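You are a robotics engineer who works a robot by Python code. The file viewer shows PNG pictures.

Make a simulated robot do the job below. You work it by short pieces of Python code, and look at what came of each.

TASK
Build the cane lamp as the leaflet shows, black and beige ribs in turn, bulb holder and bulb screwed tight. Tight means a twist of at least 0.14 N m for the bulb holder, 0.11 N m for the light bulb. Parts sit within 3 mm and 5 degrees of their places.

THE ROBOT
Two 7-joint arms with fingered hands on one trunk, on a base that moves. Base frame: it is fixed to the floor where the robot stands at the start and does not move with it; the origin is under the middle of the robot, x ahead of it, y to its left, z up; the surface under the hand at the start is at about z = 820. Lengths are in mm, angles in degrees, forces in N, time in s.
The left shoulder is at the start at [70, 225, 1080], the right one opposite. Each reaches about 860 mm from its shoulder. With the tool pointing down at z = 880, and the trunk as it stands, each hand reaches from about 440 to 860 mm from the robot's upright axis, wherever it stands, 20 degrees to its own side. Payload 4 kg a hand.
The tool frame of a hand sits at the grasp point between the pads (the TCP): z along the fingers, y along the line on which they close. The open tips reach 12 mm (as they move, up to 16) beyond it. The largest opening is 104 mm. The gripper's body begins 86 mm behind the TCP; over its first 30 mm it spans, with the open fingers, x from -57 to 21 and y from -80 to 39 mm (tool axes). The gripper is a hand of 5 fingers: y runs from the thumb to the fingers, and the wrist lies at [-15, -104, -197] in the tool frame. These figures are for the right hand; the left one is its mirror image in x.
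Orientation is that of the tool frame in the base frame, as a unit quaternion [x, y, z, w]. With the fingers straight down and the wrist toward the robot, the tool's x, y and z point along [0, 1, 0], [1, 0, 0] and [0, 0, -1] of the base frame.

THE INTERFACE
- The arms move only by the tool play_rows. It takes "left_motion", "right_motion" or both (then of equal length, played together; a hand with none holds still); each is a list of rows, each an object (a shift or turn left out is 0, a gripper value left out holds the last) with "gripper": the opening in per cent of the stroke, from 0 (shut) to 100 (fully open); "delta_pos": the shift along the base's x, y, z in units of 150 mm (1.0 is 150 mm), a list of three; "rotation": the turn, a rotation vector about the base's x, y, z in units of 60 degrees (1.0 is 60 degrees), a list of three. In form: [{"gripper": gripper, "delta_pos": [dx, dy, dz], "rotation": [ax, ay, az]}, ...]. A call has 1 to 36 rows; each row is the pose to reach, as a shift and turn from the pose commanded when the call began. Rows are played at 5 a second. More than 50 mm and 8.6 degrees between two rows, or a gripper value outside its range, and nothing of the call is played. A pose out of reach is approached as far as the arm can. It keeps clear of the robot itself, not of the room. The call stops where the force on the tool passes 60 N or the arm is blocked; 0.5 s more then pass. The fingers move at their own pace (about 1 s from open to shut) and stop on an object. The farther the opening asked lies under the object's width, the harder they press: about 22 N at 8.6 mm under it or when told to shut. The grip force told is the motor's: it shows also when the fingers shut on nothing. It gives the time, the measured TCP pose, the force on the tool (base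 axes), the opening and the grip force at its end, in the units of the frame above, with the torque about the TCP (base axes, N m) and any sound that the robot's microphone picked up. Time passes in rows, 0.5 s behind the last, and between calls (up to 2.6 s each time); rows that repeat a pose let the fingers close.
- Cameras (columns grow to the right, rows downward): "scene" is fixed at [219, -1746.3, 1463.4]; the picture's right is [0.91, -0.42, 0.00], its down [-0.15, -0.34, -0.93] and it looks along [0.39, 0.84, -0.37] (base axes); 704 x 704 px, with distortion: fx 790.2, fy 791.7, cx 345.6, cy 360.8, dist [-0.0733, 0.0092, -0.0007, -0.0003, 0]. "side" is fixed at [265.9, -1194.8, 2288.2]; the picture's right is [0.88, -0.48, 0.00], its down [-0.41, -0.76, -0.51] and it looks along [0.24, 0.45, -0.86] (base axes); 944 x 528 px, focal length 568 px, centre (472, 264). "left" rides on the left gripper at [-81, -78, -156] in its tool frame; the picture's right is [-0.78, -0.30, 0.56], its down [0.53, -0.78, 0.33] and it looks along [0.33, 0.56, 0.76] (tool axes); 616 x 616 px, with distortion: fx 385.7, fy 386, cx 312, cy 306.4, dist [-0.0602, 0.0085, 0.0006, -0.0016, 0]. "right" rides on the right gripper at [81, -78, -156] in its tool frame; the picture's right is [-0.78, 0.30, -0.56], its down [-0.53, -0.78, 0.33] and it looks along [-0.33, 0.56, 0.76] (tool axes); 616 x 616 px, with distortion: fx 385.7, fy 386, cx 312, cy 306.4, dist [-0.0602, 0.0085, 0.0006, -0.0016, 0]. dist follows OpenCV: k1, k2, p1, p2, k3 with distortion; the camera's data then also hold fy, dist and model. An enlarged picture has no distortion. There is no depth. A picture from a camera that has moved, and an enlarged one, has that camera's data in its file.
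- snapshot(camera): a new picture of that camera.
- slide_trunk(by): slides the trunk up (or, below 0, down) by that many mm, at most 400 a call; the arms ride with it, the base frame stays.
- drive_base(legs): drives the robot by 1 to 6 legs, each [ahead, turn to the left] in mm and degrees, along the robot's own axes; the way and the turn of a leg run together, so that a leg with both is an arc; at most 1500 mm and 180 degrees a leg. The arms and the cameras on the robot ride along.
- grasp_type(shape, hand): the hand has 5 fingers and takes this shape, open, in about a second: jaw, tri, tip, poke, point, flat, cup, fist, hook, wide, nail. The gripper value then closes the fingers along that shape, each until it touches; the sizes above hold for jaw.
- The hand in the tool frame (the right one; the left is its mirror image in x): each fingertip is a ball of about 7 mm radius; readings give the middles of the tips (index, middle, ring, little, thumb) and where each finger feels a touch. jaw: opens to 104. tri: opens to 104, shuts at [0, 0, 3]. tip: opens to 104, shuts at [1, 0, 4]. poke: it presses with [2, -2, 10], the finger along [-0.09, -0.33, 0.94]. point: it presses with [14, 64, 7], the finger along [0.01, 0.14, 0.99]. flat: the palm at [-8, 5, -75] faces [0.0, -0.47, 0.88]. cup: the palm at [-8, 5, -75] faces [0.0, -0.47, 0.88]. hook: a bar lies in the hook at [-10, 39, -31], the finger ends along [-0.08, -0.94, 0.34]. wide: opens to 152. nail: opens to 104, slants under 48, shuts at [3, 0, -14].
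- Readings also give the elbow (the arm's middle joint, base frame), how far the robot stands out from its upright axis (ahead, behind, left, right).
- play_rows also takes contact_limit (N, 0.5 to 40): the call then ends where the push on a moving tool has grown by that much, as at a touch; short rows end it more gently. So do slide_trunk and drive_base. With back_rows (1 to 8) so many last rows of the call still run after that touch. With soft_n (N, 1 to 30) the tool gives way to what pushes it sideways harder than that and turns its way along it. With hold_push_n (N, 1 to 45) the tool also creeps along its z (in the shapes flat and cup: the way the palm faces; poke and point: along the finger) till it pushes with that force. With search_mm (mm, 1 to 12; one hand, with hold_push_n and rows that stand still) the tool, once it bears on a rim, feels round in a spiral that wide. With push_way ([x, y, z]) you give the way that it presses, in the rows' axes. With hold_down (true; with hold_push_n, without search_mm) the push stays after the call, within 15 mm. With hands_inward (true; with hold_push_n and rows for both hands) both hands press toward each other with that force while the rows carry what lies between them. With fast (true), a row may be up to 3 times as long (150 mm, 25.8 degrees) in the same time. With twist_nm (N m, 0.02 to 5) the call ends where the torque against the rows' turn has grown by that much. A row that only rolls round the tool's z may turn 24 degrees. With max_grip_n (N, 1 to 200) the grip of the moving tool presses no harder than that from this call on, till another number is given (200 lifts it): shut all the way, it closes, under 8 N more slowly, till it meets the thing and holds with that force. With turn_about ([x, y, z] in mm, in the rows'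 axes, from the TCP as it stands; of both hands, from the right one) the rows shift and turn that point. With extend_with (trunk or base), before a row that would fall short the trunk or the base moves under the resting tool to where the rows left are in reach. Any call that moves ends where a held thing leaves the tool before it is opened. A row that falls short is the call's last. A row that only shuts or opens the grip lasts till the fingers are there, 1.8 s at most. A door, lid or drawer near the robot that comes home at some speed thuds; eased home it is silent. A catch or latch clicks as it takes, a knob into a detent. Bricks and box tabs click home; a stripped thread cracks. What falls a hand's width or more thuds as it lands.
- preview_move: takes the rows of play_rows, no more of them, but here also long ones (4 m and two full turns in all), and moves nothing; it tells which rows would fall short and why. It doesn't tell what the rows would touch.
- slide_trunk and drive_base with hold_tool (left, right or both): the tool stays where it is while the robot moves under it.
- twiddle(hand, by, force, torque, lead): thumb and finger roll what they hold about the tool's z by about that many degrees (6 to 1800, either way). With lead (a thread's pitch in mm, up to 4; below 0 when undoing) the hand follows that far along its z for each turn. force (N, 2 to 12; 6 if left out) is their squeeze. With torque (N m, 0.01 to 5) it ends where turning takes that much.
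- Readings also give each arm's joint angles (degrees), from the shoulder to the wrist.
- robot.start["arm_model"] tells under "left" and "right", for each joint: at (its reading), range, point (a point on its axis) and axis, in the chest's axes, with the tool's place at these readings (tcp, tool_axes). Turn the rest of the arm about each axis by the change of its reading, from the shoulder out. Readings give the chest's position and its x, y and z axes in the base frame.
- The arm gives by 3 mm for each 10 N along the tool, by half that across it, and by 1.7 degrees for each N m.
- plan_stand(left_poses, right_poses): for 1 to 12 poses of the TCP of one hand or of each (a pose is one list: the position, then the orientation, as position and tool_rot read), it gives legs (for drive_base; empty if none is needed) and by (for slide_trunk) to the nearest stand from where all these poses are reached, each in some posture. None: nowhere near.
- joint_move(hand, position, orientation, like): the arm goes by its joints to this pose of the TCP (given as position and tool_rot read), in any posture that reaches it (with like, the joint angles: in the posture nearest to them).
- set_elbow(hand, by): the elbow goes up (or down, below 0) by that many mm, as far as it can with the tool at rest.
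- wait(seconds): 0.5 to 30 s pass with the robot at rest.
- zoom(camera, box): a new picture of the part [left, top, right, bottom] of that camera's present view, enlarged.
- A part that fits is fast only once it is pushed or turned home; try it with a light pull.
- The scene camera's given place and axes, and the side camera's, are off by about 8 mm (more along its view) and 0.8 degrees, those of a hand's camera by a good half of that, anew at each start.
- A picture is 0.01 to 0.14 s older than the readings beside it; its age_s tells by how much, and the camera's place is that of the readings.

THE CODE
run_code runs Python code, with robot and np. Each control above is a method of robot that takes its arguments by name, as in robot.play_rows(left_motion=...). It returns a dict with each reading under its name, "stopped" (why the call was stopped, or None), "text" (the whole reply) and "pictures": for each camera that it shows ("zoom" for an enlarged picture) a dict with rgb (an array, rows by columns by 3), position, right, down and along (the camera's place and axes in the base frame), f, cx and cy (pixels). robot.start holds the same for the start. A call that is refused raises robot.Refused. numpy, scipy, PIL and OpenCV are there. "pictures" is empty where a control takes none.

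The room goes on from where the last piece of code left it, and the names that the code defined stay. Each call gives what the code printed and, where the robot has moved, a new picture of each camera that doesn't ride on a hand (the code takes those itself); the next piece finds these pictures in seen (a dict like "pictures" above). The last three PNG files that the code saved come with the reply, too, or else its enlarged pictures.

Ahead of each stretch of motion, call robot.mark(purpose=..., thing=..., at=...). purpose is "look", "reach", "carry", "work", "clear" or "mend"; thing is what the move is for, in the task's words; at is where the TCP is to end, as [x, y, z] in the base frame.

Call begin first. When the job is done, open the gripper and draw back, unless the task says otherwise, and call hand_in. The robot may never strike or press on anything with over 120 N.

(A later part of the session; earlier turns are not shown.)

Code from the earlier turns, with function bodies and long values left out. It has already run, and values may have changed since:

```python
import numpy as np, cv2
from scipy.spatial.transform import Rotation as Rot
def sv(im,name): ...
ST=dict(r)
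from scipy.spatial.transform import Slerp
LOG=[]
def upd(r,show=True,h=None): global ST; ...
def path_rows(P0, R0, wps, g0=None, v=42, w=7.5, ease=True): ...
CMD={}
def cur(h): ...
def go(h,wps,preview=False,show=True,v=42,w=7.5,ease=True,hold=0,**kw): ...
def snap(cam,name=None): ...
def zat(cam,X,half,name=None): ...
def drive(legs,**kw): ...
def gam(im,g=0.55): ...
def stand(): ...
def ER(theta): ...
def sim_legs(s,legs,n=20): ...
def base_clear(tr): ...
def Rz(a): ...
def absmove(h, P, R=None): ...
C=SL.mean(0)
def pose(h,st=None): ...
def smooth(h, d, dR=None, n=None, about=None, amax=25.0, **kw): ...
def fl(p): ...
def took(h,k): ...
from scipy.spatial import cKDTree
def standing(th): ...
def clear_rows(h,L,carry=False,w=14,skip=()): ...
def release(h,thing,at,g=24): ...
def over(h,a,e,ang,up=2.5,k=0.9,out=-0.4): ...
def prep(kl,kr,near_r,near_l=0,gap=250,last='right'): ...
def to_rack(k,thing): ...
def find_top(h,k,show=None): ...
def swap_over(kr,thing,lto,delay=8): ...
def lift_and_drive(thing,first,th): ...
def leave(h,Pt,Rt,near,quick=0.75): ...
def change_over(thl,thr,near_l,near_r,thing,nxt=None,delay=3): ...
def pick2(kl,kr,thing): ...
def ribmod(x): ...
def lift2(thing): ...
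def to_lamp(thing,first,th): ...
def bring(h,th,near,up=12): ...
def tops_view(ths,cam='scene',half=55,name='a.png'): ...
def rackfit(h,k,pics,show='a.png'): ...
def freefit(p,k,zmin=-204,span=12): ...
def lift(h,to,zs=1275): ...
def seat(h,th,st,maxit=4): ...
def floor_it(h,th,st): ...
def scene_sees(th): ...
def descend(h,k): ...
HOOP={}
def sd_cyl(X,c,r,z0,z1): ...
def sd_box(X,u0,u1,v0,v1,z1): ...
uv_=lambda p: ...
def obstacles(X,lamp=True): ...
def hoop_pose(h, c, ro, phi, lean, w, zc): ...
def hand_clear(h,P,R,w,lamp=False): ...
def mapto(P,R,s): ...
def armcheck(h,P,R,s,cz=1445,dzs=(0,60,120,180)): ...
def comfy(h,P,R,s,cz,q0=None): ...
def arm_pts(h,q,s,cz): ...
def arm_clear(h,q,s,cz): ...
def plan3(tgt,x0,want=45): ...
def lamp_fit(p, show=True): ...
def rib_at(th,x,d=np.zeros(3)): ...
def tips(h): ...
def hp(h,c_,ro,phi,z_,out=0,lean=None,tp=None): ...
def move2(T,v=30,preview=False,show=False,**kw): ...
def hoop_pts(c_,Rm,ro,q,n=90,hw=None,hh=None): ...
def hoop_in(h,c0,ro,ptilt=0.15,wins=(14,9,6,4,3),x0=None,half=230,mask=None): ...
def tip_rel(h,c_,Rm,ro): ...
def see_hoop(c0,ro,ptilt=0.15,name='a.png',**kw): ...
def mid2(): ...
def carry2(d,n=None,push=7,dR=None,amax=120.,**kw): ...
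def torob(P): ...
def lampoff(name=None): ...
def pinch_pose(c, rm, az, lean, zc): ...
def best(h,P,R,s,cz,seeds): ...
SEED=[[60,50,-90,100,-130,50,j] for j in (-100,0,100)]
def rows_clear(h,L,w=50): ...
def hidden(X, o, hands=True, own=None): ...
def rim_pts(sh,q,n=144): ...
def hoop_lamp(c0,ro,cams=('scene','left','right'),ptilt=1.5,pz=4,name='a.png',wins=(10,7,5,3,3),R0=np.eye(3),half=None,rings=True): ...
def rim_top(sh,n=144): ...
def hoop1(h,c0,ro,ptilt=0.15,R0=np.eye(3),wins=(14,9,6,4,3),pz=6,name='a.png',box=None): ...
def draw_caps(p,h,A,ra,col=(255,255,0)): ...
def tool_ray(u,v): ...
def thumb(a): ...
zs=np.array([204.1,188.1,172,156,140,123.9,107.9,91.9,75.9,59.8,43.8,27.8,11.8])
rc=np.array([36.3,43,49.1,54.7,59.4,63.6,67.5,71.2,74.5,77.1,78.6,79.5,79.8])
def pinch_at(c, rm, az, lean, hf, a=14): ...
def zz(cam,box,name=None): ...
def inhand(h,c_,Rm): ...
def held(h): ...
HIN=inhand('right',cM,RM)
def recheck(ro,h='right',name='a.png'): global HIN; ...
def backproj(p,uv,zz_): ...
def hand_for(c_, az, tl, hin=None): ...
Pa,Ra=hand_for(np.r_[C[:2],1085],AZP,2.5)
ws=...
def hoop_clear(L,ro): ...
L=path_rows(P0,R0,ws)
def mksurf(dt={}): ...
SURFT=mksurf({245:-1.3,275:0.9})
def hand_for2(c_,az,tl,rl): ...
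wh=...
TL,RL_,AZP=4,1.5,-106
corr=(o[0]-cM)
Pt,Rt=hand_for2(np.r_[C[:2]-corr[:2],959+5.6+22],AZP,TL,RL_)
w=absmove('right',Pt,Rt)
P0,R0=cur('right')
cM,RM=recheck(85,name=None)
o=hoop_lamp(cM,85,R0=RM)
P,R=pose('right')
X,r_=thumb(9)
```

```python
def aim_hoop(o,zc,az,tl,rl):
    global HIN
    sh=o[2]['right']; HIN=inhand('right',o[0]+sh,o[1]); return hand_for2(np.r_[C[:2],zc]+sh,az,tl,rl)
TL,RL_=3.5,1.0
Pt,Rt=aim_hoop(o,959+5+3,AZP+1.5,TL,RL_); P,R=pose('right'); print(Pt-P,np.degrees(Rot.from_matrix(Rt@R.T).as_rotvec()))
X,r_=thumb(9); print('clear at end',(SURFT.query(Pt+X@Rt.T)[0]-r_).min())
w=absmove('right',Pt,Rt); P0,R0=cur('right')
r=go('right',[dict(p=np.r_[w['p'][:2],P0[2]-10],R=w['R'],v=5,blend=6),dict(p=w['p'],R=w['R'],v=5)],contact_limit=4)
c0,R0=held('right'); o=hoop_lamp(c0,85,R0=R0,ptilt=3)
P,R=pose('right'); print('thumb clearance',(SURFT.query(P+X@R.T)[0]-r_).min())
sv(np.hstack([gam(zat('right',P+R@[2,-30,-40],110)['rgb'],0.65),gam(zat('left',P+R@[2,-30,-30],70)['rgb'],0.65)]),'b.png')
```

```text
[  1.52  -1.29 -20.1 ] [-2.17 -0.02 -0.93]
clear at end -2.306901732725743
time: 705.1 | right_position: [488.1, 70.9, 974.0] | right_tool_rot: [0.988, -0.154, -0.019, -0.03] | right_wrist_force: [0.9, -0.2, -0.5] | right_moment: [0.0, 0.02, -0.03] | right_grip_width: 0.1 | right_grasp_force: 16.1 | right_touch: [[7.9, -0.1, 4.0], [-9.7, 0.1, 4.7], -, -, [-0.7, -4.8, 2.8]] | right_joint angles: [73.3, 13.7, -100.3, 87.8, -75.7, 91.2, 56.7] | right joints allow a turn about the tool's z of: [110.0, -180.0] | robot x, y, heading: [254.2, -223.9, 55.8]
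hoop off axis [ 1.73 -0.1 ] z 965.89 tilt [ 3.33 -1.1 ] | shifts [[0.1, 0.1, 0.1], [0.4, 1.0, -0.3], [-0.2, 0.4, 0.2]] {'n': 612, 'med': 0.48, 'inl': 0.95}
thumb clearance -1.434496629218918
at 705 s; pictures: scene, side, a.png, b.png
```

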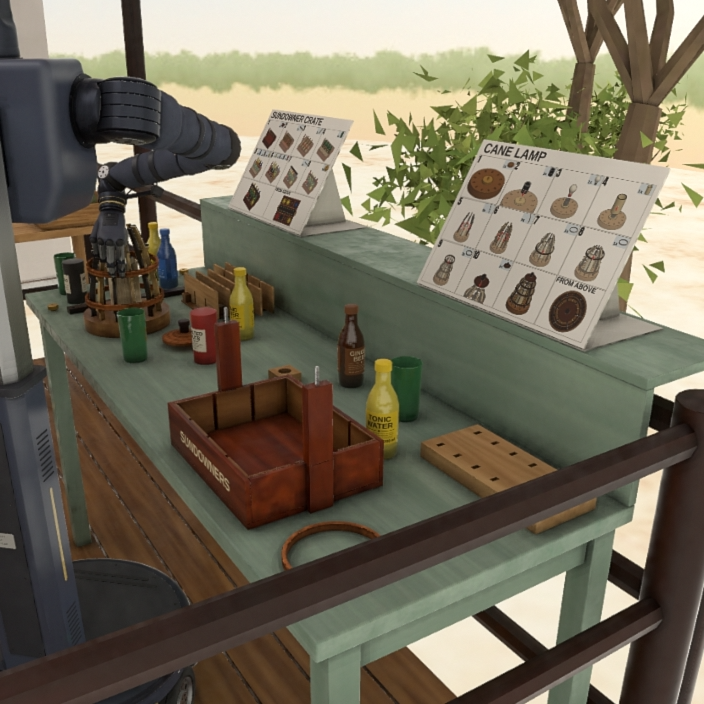

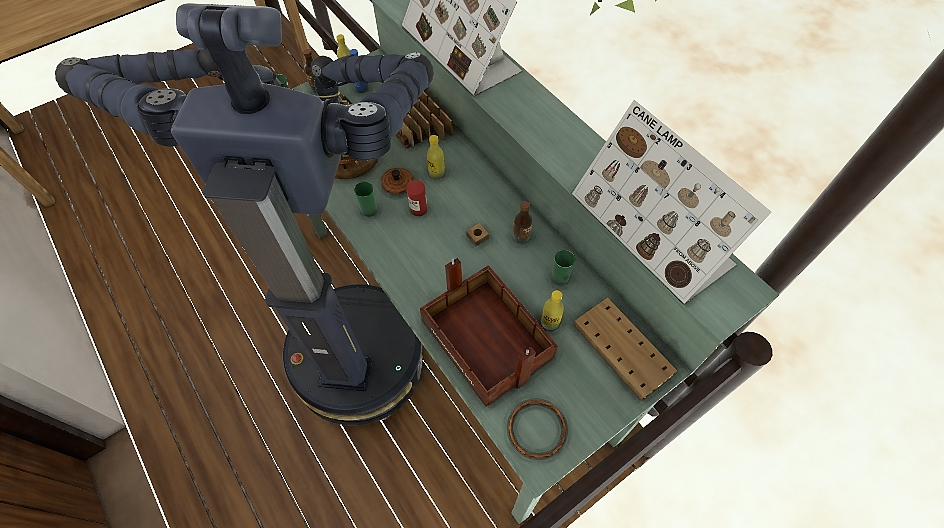

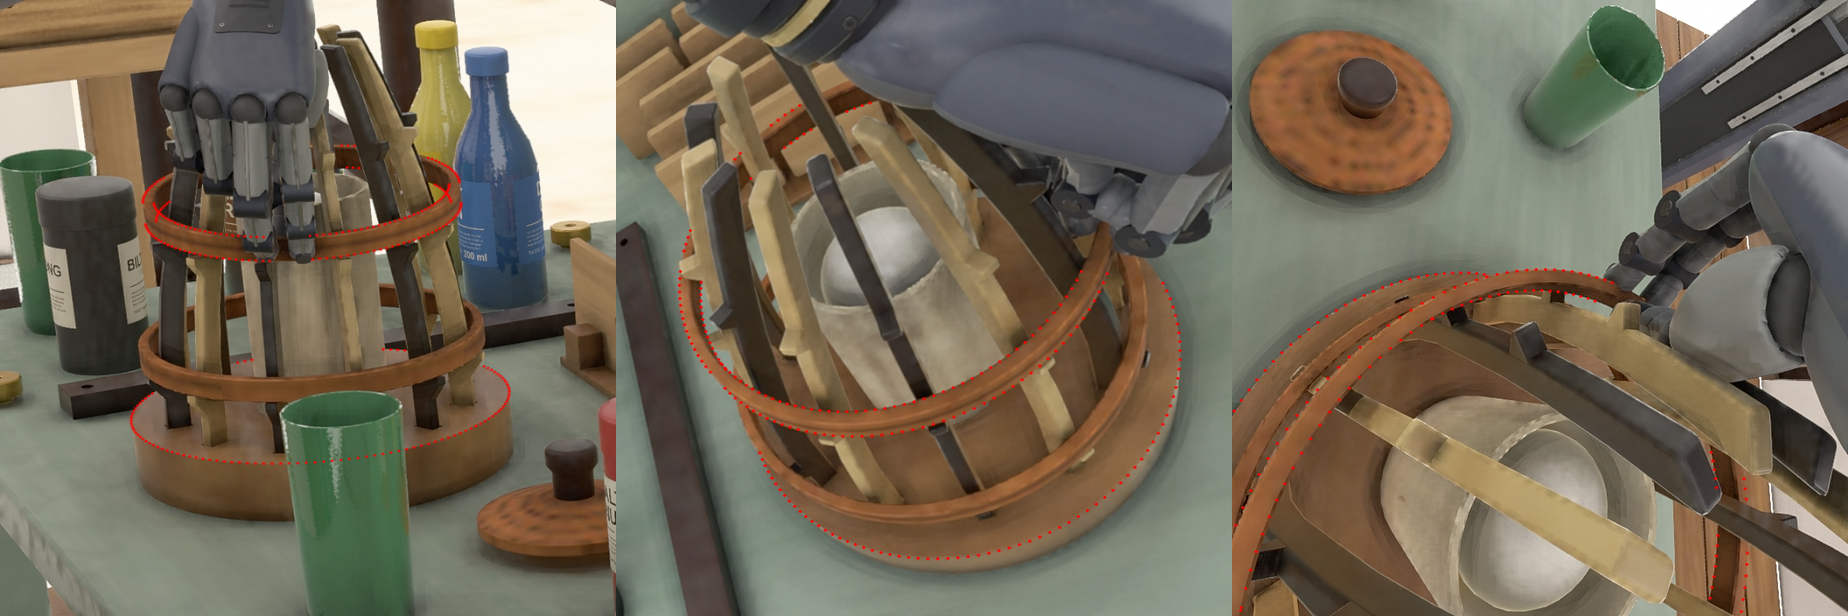

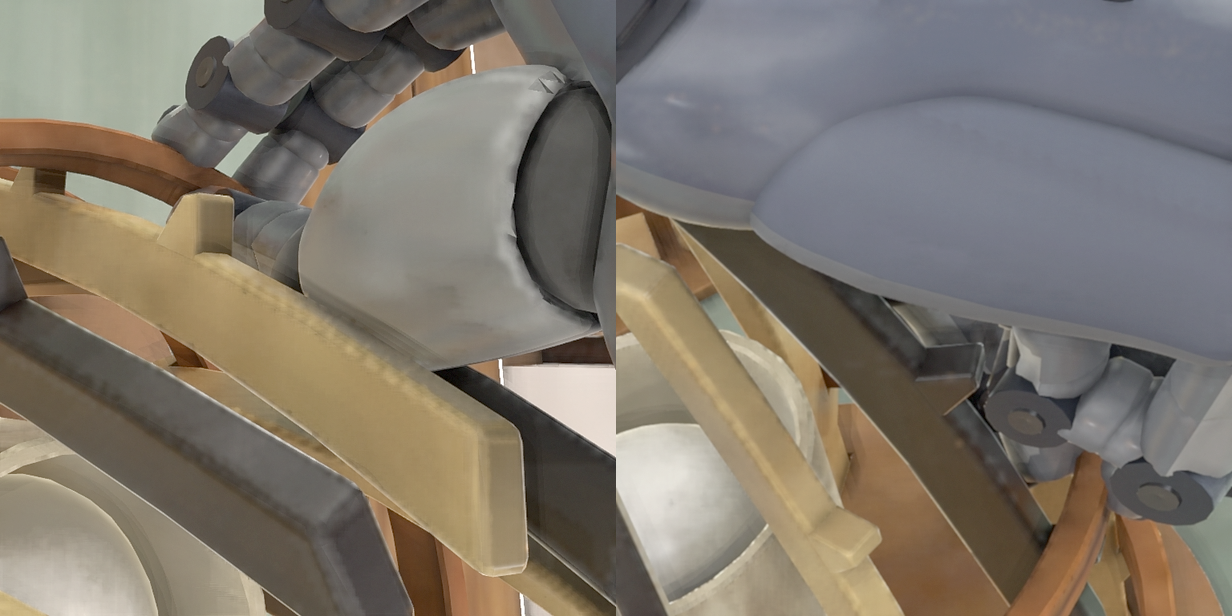

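```python
HIN=inhand('right',o[0]+o[2]['right'],o[1])
r=smooth('right',[-1.0,0.2,-3.0],n=3); upd(r,True,'right')
c0,R0=held('right'); o=hoop_lamp(c0,85,R0=R0,ptilt=3)
```

```text
time: 705.8 | right_position: [488.7, 71.5, 970.9] | right_tool_rot: [0.987, -0.154, -0.021, -0.031] | right_wrist_force: [0.2, 0.0, 2.4] | right_moment: [-0.05, 0.02, -0.02] | right_grip_width: 0.1 | right_grasp_force: 16.2 | right_touch: [[8.9, -0.4, 4.1], [-10.9, -0.2, 4.0], -, -, [-1.0, -4.8, 3.9]] | right_joint angles: [73.1, 13.6, -100.4, 87.6, -75.8, 91.1, 56.6] | right joints allow a turn about the tool's z of: [110.0, -180.0] | robot x, y, heading: [254.2, -223.9, 55.8]
hoop off axis [-0.72  0.85] z 963.42 tilt [ 2.64 -1.22] | shifts [[0.2, 0.1, 0.2], [0.3, 0.9, 0.1], [0.9, -1.0, -3.8]] {'n': 607, 'med': 0.48, 'inl': 0.96}
at 706 s; pictures: scene, side, a.png
```

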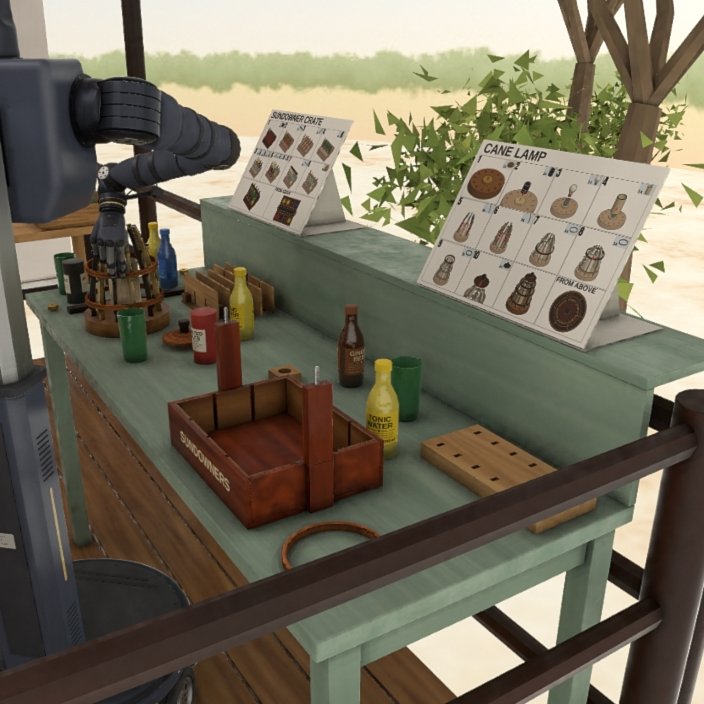

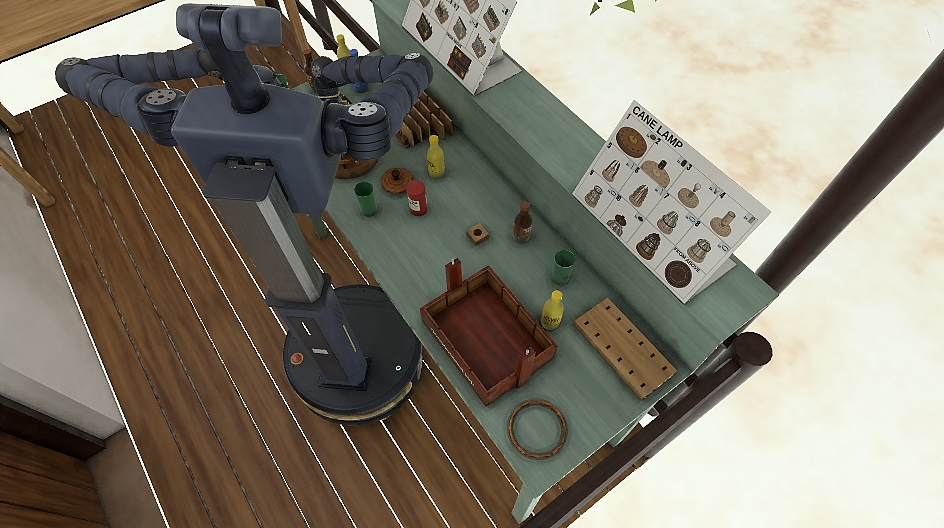

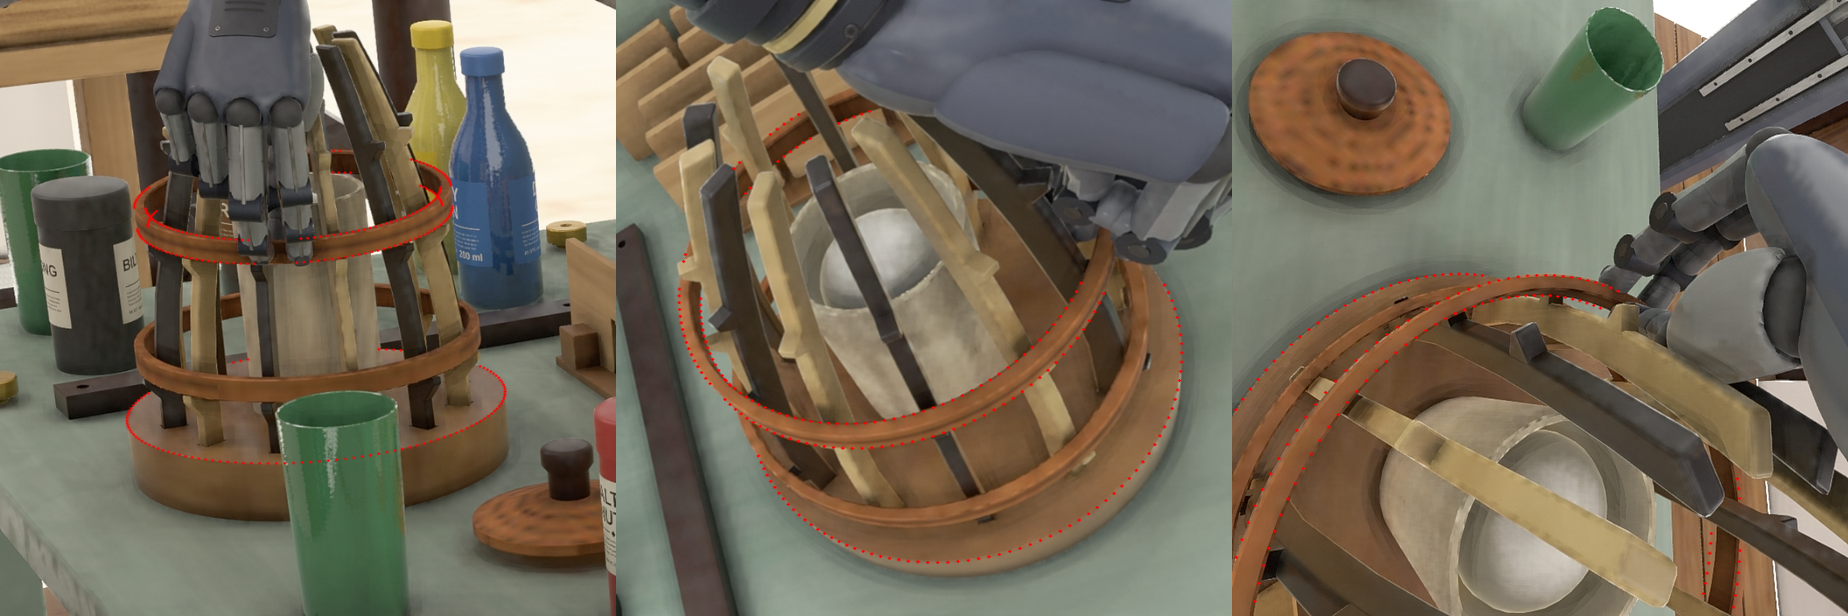

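```python
Pup=pose('right')[0]+[0,0,120]+35*ER(AZP)
release('right','medium hoop',Pup,g=11.5); print(ST.get('right_touch') if 'right_touch' in LOG[-1] else 'no touch')
o=hoop_lamp(np.r_[C[:2],959.5],85,ptilt=2)
```

```text
opened 11.8 [0.4, 0.4, -0.5] [487.2, 72.8, 971.2] [8.0, 12.7, 4.3] [-0.8, -14.0, 3.4]
no touch
hoop off axis [-0.58  0.81] z 959.71 tilt [ 0.36 -0.06] | shifts [[0.2, 0.3, 0.1], [0.4, 1.0, -0.4], [0.2, -0.7, -1.1]] {'n': 585, 'med': 0.41, 'inl': 0.95}
at 707 s; pictures: scene, side, a.png
```

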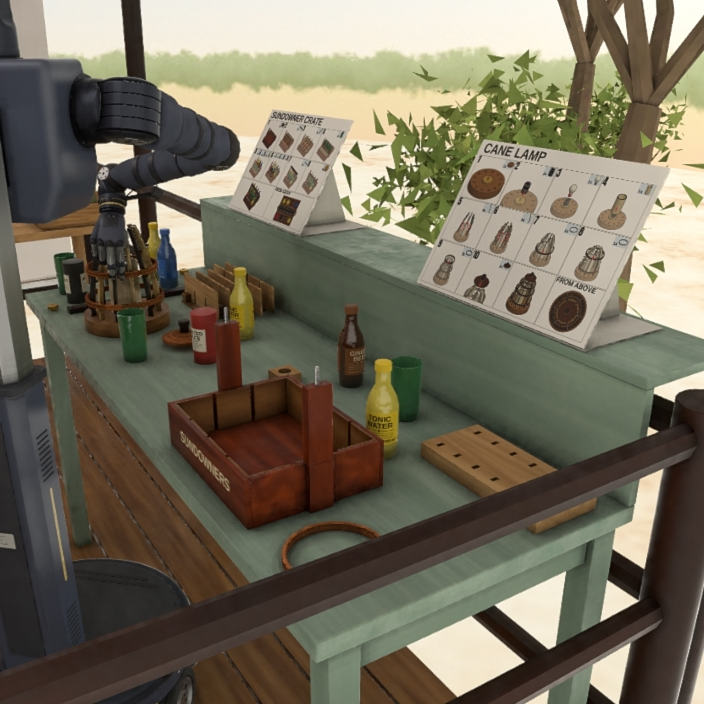

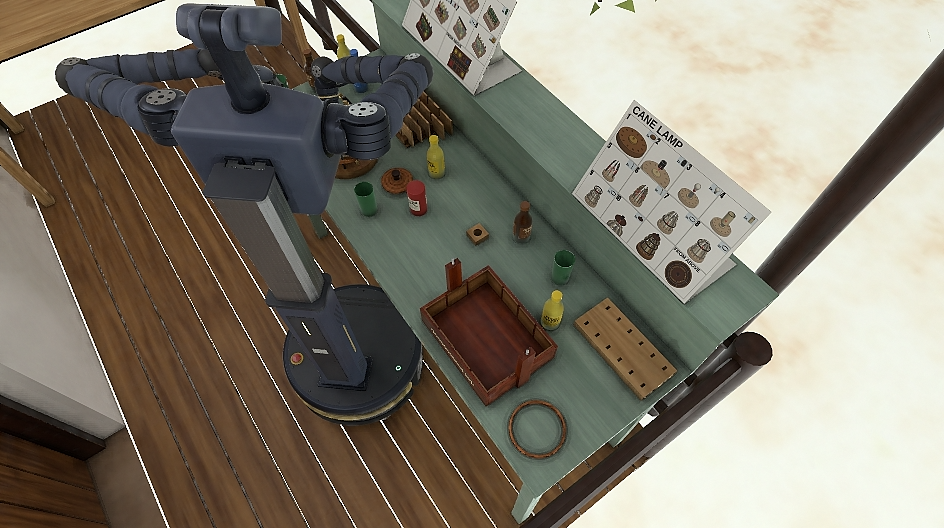

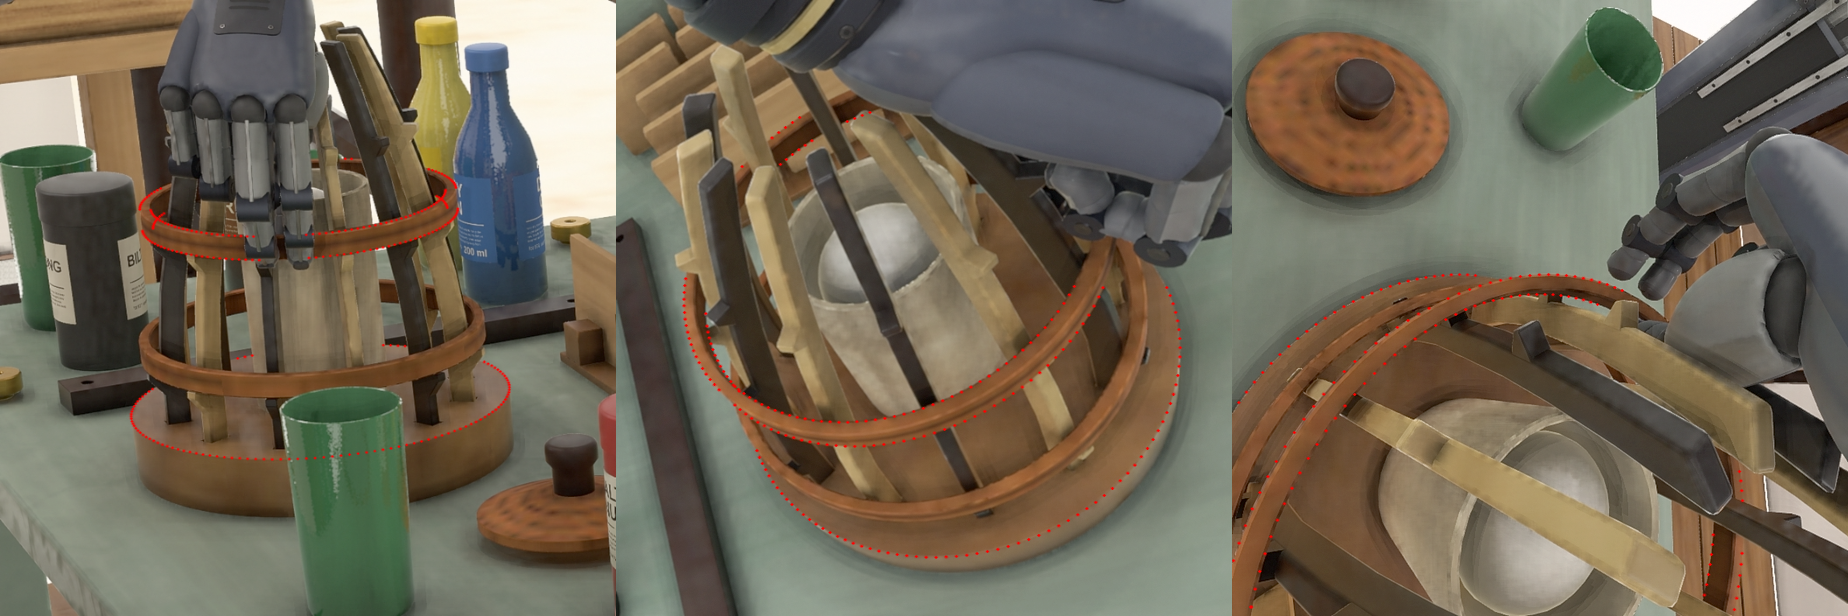

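```python
RINGS=[(884.5,94),(959.5,85)]
pS=snap('side'); W_=backproj(pS,[(0,272),(125,440),(95,462),(50,205),(0,150),(520,505),(190,45)],0); print([np.round(uv_(w_)).tolist() for w_ in W_])
HS=np.r_[HOOP['small'][:2],820.3]
for az in range(-180,180,20):
    P,R=pinch_at(HS,69,az,6,8); print(az,hand_clear('right',P,R,14),end=' | ')
print()
s0=stand()
for d_,t1,t2 in ((-400,0,-45),(-400,15,-55),(-400,25,-65),(-450,25,-55),(-450,35,-65),(-350,30,-70),(-350,30,-55),(-500,10,-50),(-500,20,-50)):
    tr=sim_legs(s0,[[d_,t1],[0,t2]]); e_=tr[-1]; out=[]
    for az in (-170,-140,-110,-80):
        P,R=pinch_at(HS,69,az,6,8); b=best('right',P,R,e_,1352,SEED); b2=best('right',P+[0,0,250],R,e_,1352,SEED)
        out.append((az,b and b[:2],b and arm_clear('right',b[2],e_,1352),b2 and b2[0]))
    print((d_,t1,t2),np.round(uv_(np.r_[e_[:2],0])),round(e_[2]),base_clear(tr),np.round(Rz(-e_[2])@(HS-[e_[0],e_[1],0]))[:2],out)
```

```text
[[-916.0, 1153.0], [-696.0, 42.0], [-819.0, 27.0], [-619.0, 1416.0], [-736.0, 1953.0], [427.0, -1065.0], [410.0, 2164.0]]
-180 (50, 'rail') | -160 (51, 'rail') | -140 (53, 'post') | -120 (54, 'post') | -100 (42, 'rail') | -80 (38, 'rail') | -60 (31, 'rail') | -40 (31, 'post') | -20 (12, 'post') | 0 (5, 'post') | 20 (25, 'post') | 40 (39, 'post') | 60 (14, 'post') | 80 (0, 'post') | 100 (-5, 'post') | 120 (6, 'crate') | 140 (10, 'crate') | 160 (27, 'crate') | 
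(-400, 0, -45) [ -41. -554.] 11 (121, 316) [ 473. -480.] [(-170, (37, 100), (56, 'post'), 7), (-140, (38, 100), (53, 'post'), 6), (-110, (39, 100), (47, 'post'), 13), (-80, (37, 100), (60, 'post'), 18)]
(-400, 15, -55) [   1. -585.] 16 (119, 285) [ 393. -483.] [(-170, (29, 100), (52, 'post'), 8), (-140, (28, 100), (51, 'post'), 5), (-110, (29, 150), (58, 'post'), 7), (-80, (25, 100), (67, 'post'), 14)]
(-400, 25, -65) [  32. -601.] 16 (118, 269) [ 365. -462.] [(-170, (26, 100), (54, 'post'), 6), (-140, (26, 100), (45, 'post'), 5), (-110, (28, 150), (55, 'post'), 7), (-80, (23, 100), (63, 'post'), 12)]
(-450, 25, -55) [   8. -645.] 26 (120, 225) [ 316. -485.] [(-170, (27, 150), (54, 'post'), 1), (-140, (23, 150), (51, 'post'), 5), (-110, (26, 150), (51, 'post'), -1), (-80, (20, 100), (62, 'post'), 5)]
(-450, 35, -65) [  44. -659.] 26 (119, 211) [ 286. -460.] [(-170, (28, 150), (54, 'post'), 2), (-140, (23, 150), (51, 'post'), 5), (-110, (25, 150), (53, 'post'), -2), (-80, (19, 100), (60, 'post'), 0)]
(-350, 30, -70) [  70. -564.] 16 (116, 303) [ 322. -493.] [(-170, (25, 150), (52, 'post'), 8), (-140, (24, 150), (49, 'post'), -4), (-110, (23, 150), (52, 'post'), 2), (-80, (20, 100), (62, 'post'), 8)]
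(-350, 30, -55) [  70. -564.] 31 (116, 303) [ 183. -560.] [(-170, (20, 150), (54, 'post'), -10), (-140, (19, 150), (50, 'post'), -10), (-110, (17, 150), (53, 'post'), -3), (-80, (8, 100), (60, 'post'), 6)]
(-500, 10, -50) [ -73. -656.] 16 (123, 214) [ 476. -424.] [(-170, (36, 100), (48, 'post'), 10), (-140, (37, 100), (52, 'post'), 5), (-110, (38, 100), (49, 'post'), 8), (-80, (38, 100), (58, 'post'), 18)]
(-500, 20, -50) [ -36. -679.] 26 (122, 191) [ 367. -467.] [(-170, (28, 150), (54, 'post'), 6), (-140, (26, 100), (49, 'post'), 6), (-110, (26, 150), (51, 'post'), 6), (-80, (24, 100), (58, 'post'), 8)]
at 707 s; pictures: none, as the robot has not moved
```

```python
P0,R0=cur('right'); Pe=P0+[25,-75,125]
ws=[dict(p=P0+[0,0,13],R=R0,v=5,blend=4),dict(p=P0+[0,0,45]+12*ER(-101),R=R0,v=14,blend=15),dict(p=Pe,R=R0,v=32)]
L=path_rows(P0,R0,ws); X,r_=thumb(14); print([round(float((SURFT.query(p_+X@R_.T)[0]-r_).min()),1) for p_,R_,_ in L])
robot.mark(purpose='clear',thing='medium hoop',at=fl(Pe))
r=go('right',ws)
o=hoop_lamp(np.r_[C[:2],959.5],85,ptilt=1); o2=hoop_lamp(np.r_[C[:2],885],94,ptilt=0.5,name=None)
```

```text
[-3.5, -2.9, -2.2, 0.7, 4.7, 12.7, 35.8, 63.4, 87.9, 97.0]
time: 709.7 | right_position: [511.5, -3.4, 1096.1] | right_tool_rot: [0.987, -0.154, -0.02, -0.027] | right_wrist_force: [0.0, -0.1, 1.1] | right_moment: [-0.03, 0.01, 0.02] | right_grip_width: 11.8 | right_grasp_force: 0.0 | right_joint angles: [84.8, 28.2, -94.4, 113.0, -64.0, 95.8, 68.3] | right joints allow a turn about the tool's z of: [110.0, -130.0] | robot x, y, heading: [254.2, -223.9, 55.8]
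hoop off axis [-0.61  0.76] z 959.71 tilt [ 0.28 -0.05] | shifts [[0.2, 0.2, 0.1], [0.3, 1.1, -0.5], [-0.2, -0.8, -0.4]] {'n': 712, 'med': 0.38, 'inl': 0.96}
hoop off axis [-0.75  1.76] z 884.95 tilt [-0.11  0.07] | shifts [[0.1, -0.1, 0.3], [0.2, 1.1, -0.4], [0.3, -0.9, 0.0]] {'n': 630, 'med': 0.49, 'inl': 0.94}
at 710 s; pictures: scene, side, a.png
```

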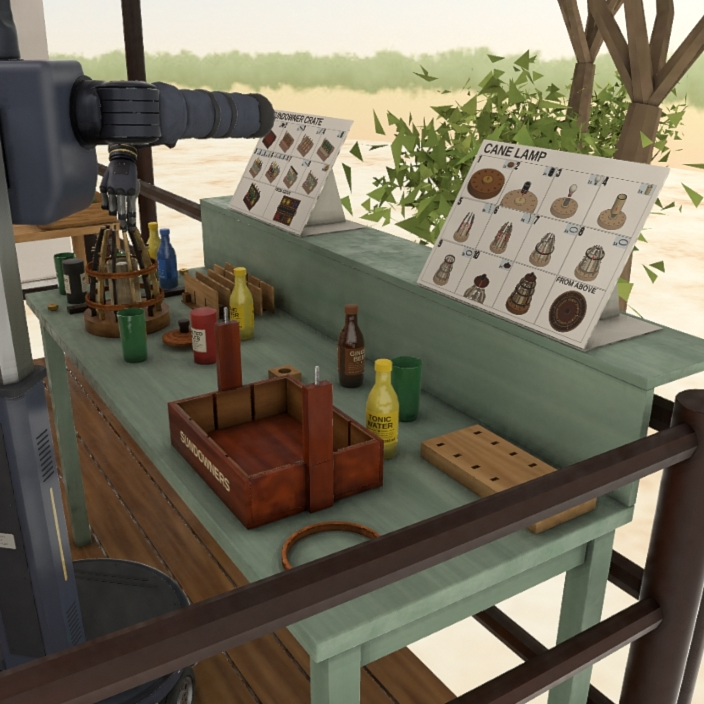

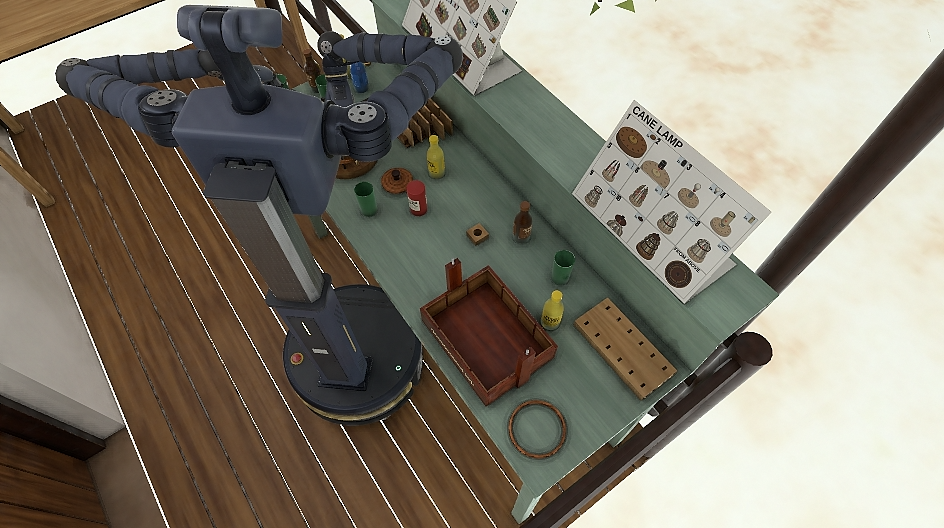

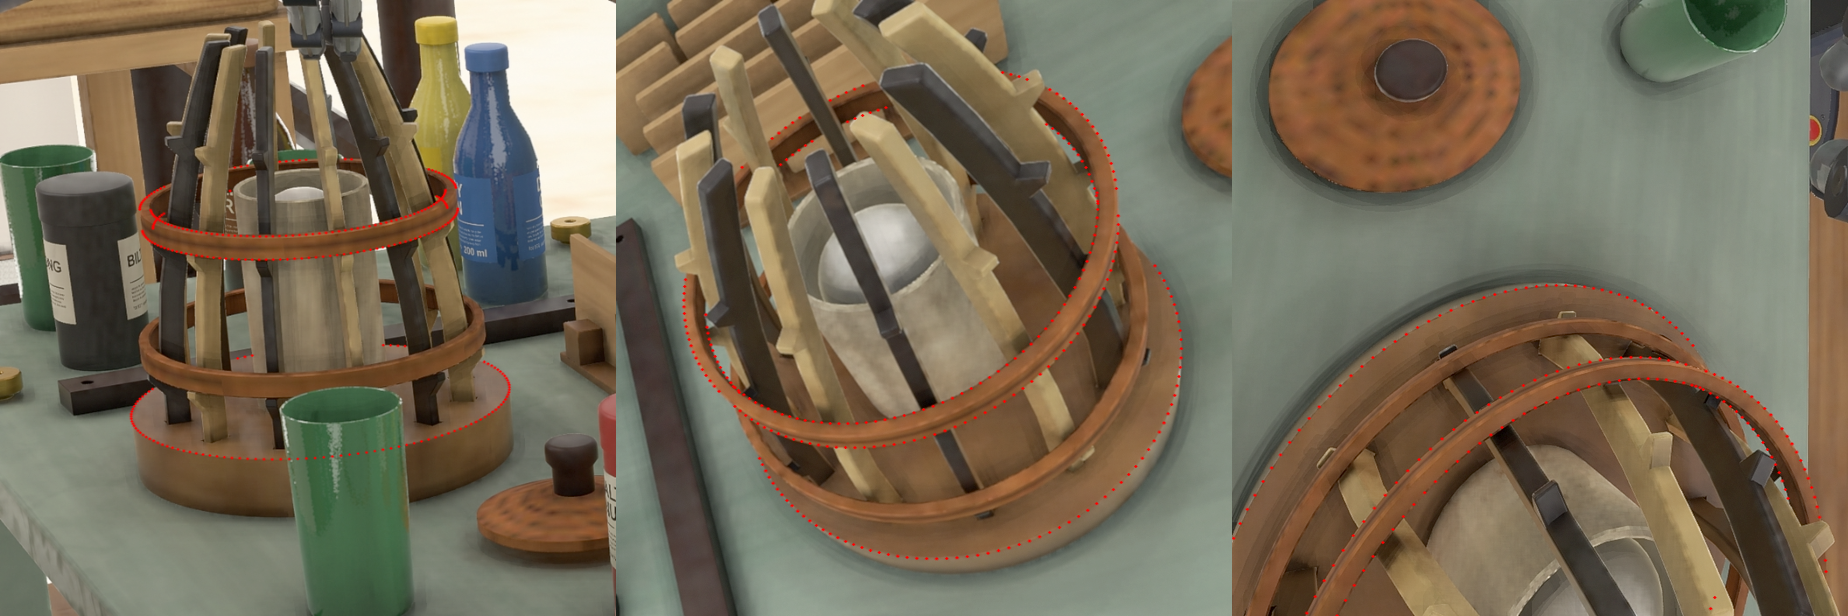

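```python
SLAMP=stand(); legs=[[-335,0],[-70,-45]]; tr=sim_legs(SLAMP,legs); print(tr[-1],base_clear(tr),Rz(-tr[-1][2])@(HS-[*tr[-1][:2],0]))
AZS=-150; Pm,Rm_=pinch_at(HS,69,AZS,6,8)
robot.mark(purpose='reach',thing='small hoop',at=fl(Pm))
r=drive(legs); s=stand(); print(s)
P0,R0=cur('right'); Ph=Pm+[0,0,40]
ws=[dict(p=P0+(Ph-P0)*[.8,.8,0]+[0,0,-10],R=Slerp([0,1],Rot.from_matrix([R0,Rm_]))(0.7).as_matrix(),blend=110,g=18),dict(p=Ph+[0,0,70],R=Rm_,blend=40,g=18),dict(p=Ph,R=Rm_,g=18,v=30)]
L=path_rows(P0,R0,ws); print(len(L),rows_clear('right',L,18)); go('right',ws,preview=True)
```

```text
[   8.88 -538.43   10.8 ] (119, 335) [ 490.25 -500.15  820.3 ]
time: 714.2 | left_position: [384.2, -297.8, 1090.3] | left_tool_rot: [0.848, 0.53, -0.005, 0.002] | left_wrist_force: [0.5, -0.3, 0.0] | left_moment: [-0.03, 0.0, 0.0] | left_grip_width: 45.6 | left_grasp_force: 0.0 | left_joint angles: [78.4, 68.4, -92.5, 136.1, 54.3, -53.6, 41.1] | right_position: [344.1, -568.2, 1096.5] | right_tool_rot: [0.851, -0.524, -0.008, -0.033] | right_wrist_force: [-0.1, 0.5, -0.7] | right_moment: [-0.02, 0.03, -0.01] | right_grip_width: 11.8 | right_grasp_force: 0.1 | right_joint angles: [84.8, 28.2, -94.4, 112.9, -64.1, 95.8, 68.2] | robot x, y, heading: [14.1, -539.9, 10.4]
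(14.1, -539.9, 10.4, 1352.8)
16 [(203, 'post'), (201, 'post'), (198, 'crate'), (193, 'crate'), (183, 'post'), (155, 'post'), (134, 'post'), (120, 'post'), (109, 'post'), (109, 'post'), (110, 'stud'), (97, 'stud'), (89, 'post'), (79, 'post'), (69, 'post'), (65, 'post')]
16 rows; every row is in reach
right fingertips at the last pose, as now bent (base frame): [[517.0, -986.0, 870.0], [509.0, -972.0, 870.0], [513.0, -951.0, 932.0], [508.0, -941.0, 938.0], [536.0, -965.0, 874.0]]
at 714 s; pictures: scene, side
```

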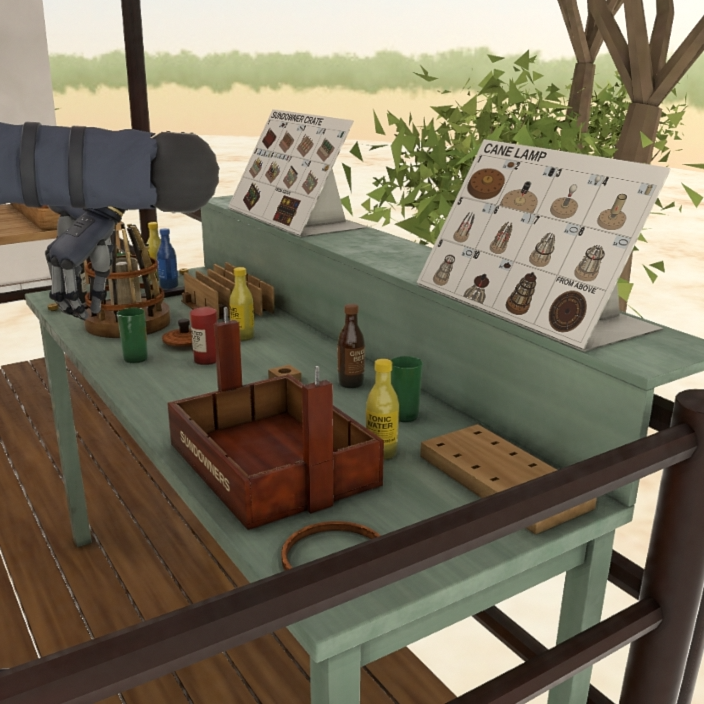

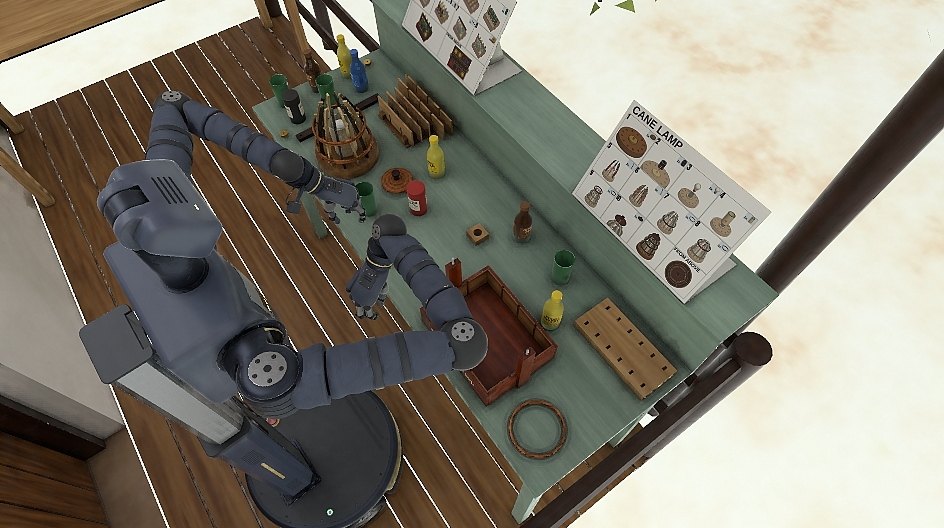

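```python
r=go('right',ws,v=38); print(ST['right_fingertips'],ST['right_elbow'])
cS,RS=hoop1('right',HS,71.9)
```

```text
time: 718.2 | right_position: [525.6, -974.1, 875.8] | right_tool_rot: [0.865, -0.499, 0.025, -0.045] | right_wrist_force: [1.0, 0.7, -0.1] | right_moment: [-0.02, -0.02, 0.0] | right_grip_width: 18.4 | right_grasp_force: 0.1 | right_joint angles: [65.5, 55.5, -104.0, 61.5, -92.7, 83.9, -10.7] | right joints allow a turn about the tool's z of: [360.0, -100.0] | robot x, y, heading: [14.1, -539.9, 10.4]
[[7.8, 16.8, 4.6], [-8.2, 16.2, 3.2], [-25.0, -7.1, -56.3], [-36.1, -7.9, -62.1], [-0.5, -17.1, 2.6]] [344.5, -972.9, 1267.5]
hoop [ 583.57 -939.15  820.35] tilt [-0.06 -0.01] {'n': 209, 'med': 0.26, 'inl': 0.97} | idx,mid,thumb (dr,height,az) [[17.8, 48.1, 215.0], [17.4, 49.6, 204.4], [-16.0, 53.5, 209.2]]
at 718 s; pictures: scene, side, a.png
```

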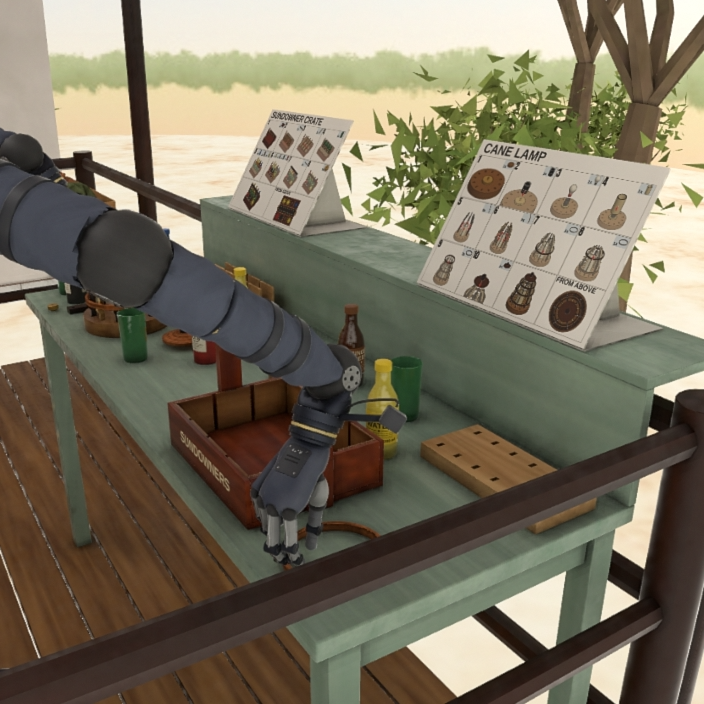

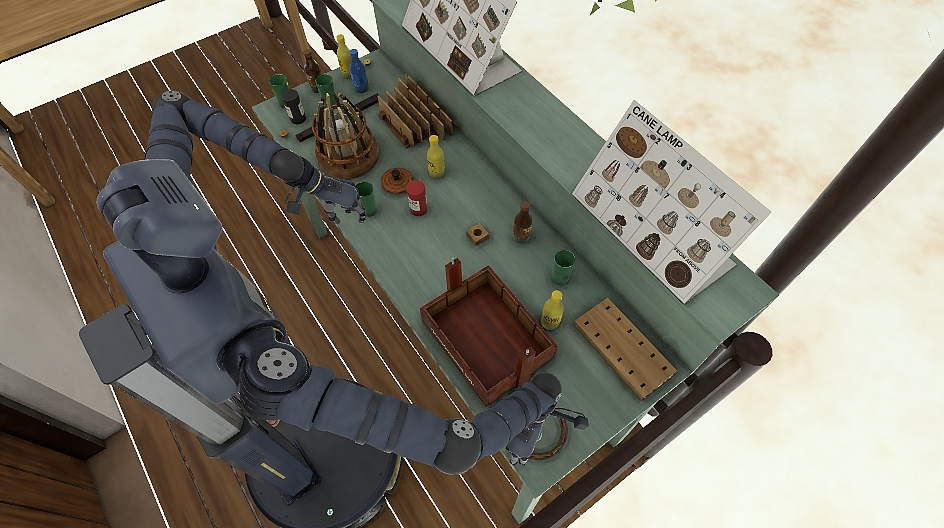

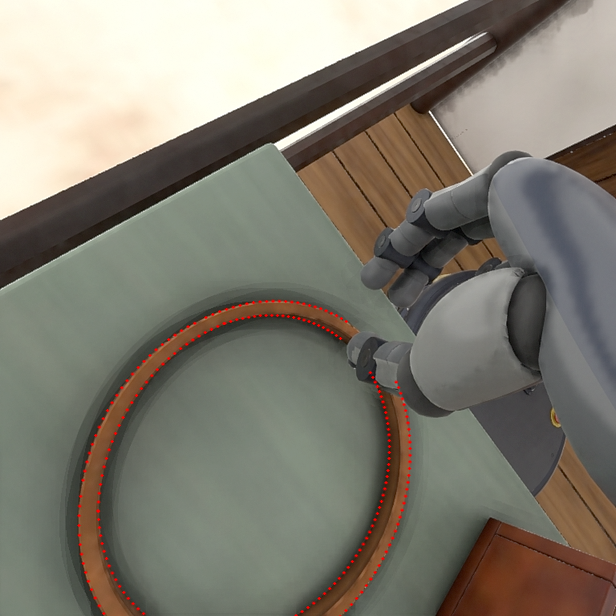

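```python
Pt,Rt=pinch_at(cS,69.5,AZS,4.5,10.0,a=16); w=absmove('right',Pt,Rt)
r=go('right',[dict(p=w['p']+[0,0,14],R=w['R'],v=12,blend=6),dict(p=w['p'],R=w['R'],v=6)],show=False)
cS,RS=hoop1('right',cS,71.9,name=None)
P,R=pose('right'); tp=[P+R@np.array(ST['right_fingertips'][i])-cS for i in (0,1,4)]; hf=(tp[0][2]+tp[1][2])/2; dr=[np.hypot(*t[:2])-68.95 for t in tp]
assert 8<hf<14 and min(dr[:2])>11 and dr[2]<-11
dz=-(hf-7.8)
rows=[{'delta_pos':[0,0,0.55*dz/150]}]+[{'delta_pos':[0,0,dz/150]}]*3+[{'delta_pos':[0,0,dz/150],'gripper':0}]*2
r=robot.play_rows(right_motion=rows,hold_push_n=3,push_way=[0,0,-1],max_grip_n=15); CMD.pop('right',None); upd(r,True,'right'); print(ST['right_fingertips'])
cS,RS=hoop1('right',cS,71.9,ptilt=2,name=None)
p=zat('scene',pose('right')[0]+[30,30,10],60); p1=zat('right',pose('right')[0],70); sv(np.hstack([cv2.resize(gam(p['rgb'],0.6),(616,616)),gam(p1['rgb'],0.6)]),'a.png')
```

```text
hoop [ 584.56 -939.91  819.83] tilt [-0.03 -0.04] {'n': 162, 'med': 0.46, 'inl': 0.98} | idx,mid,thumb (dr,height,az) [[17.4, 10.1, 214.5], [17.2, 11.5, 203.9], [-16.5, 14.8, 208.3]]
time: 722.3 | right_position: [525.3, -973.7, 832.7] | right_tool_rot: [0.865, -0.5, 0.021, -0.034] | right_wrist_force: [0.3, -0.7, 2.0] | right_mean force: [-0.85, -0.4, 3.18] | right_moment: [0.01, 0.01, 0.01] | right_grip_width: 0.1 | right_grasp_force: 14.9 | right_touch: [[7.1, 4.8, 5.1], [-8.5, 3.1, 4.2], -, -, [-0.3, -2.1, 3.1]] | right_joint angles: [60.3, 48.9, -103.9, 50.8, -91.7, 80.8, -14.0] | right joints allow a turn about the tool's z of: [50.0, -100.0] | robot x, y, heading: [14.1, -539.9, 10.4]
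[[9.4, 7.7, 3.5], [-9.1, 7.4, 3.1], [-24.3, -7.3, -59.8], [-35.9, -8.1, -65.6], [0.9, -5.7, 3.7]]
hoop [ 583.9  -941.56  820.6 ] tilt [-1.73  0.23] {'n': 157, 'med': 0.45, 'inl': 0.9} | idx,mid,thumb (dr,height,az) [[6.9, 5.2, 214.8], [7.3, 6.0, 200.9], [-6.7, 6.5, 208.1]]
at 722 s; pictures: scene, side, a.png
```

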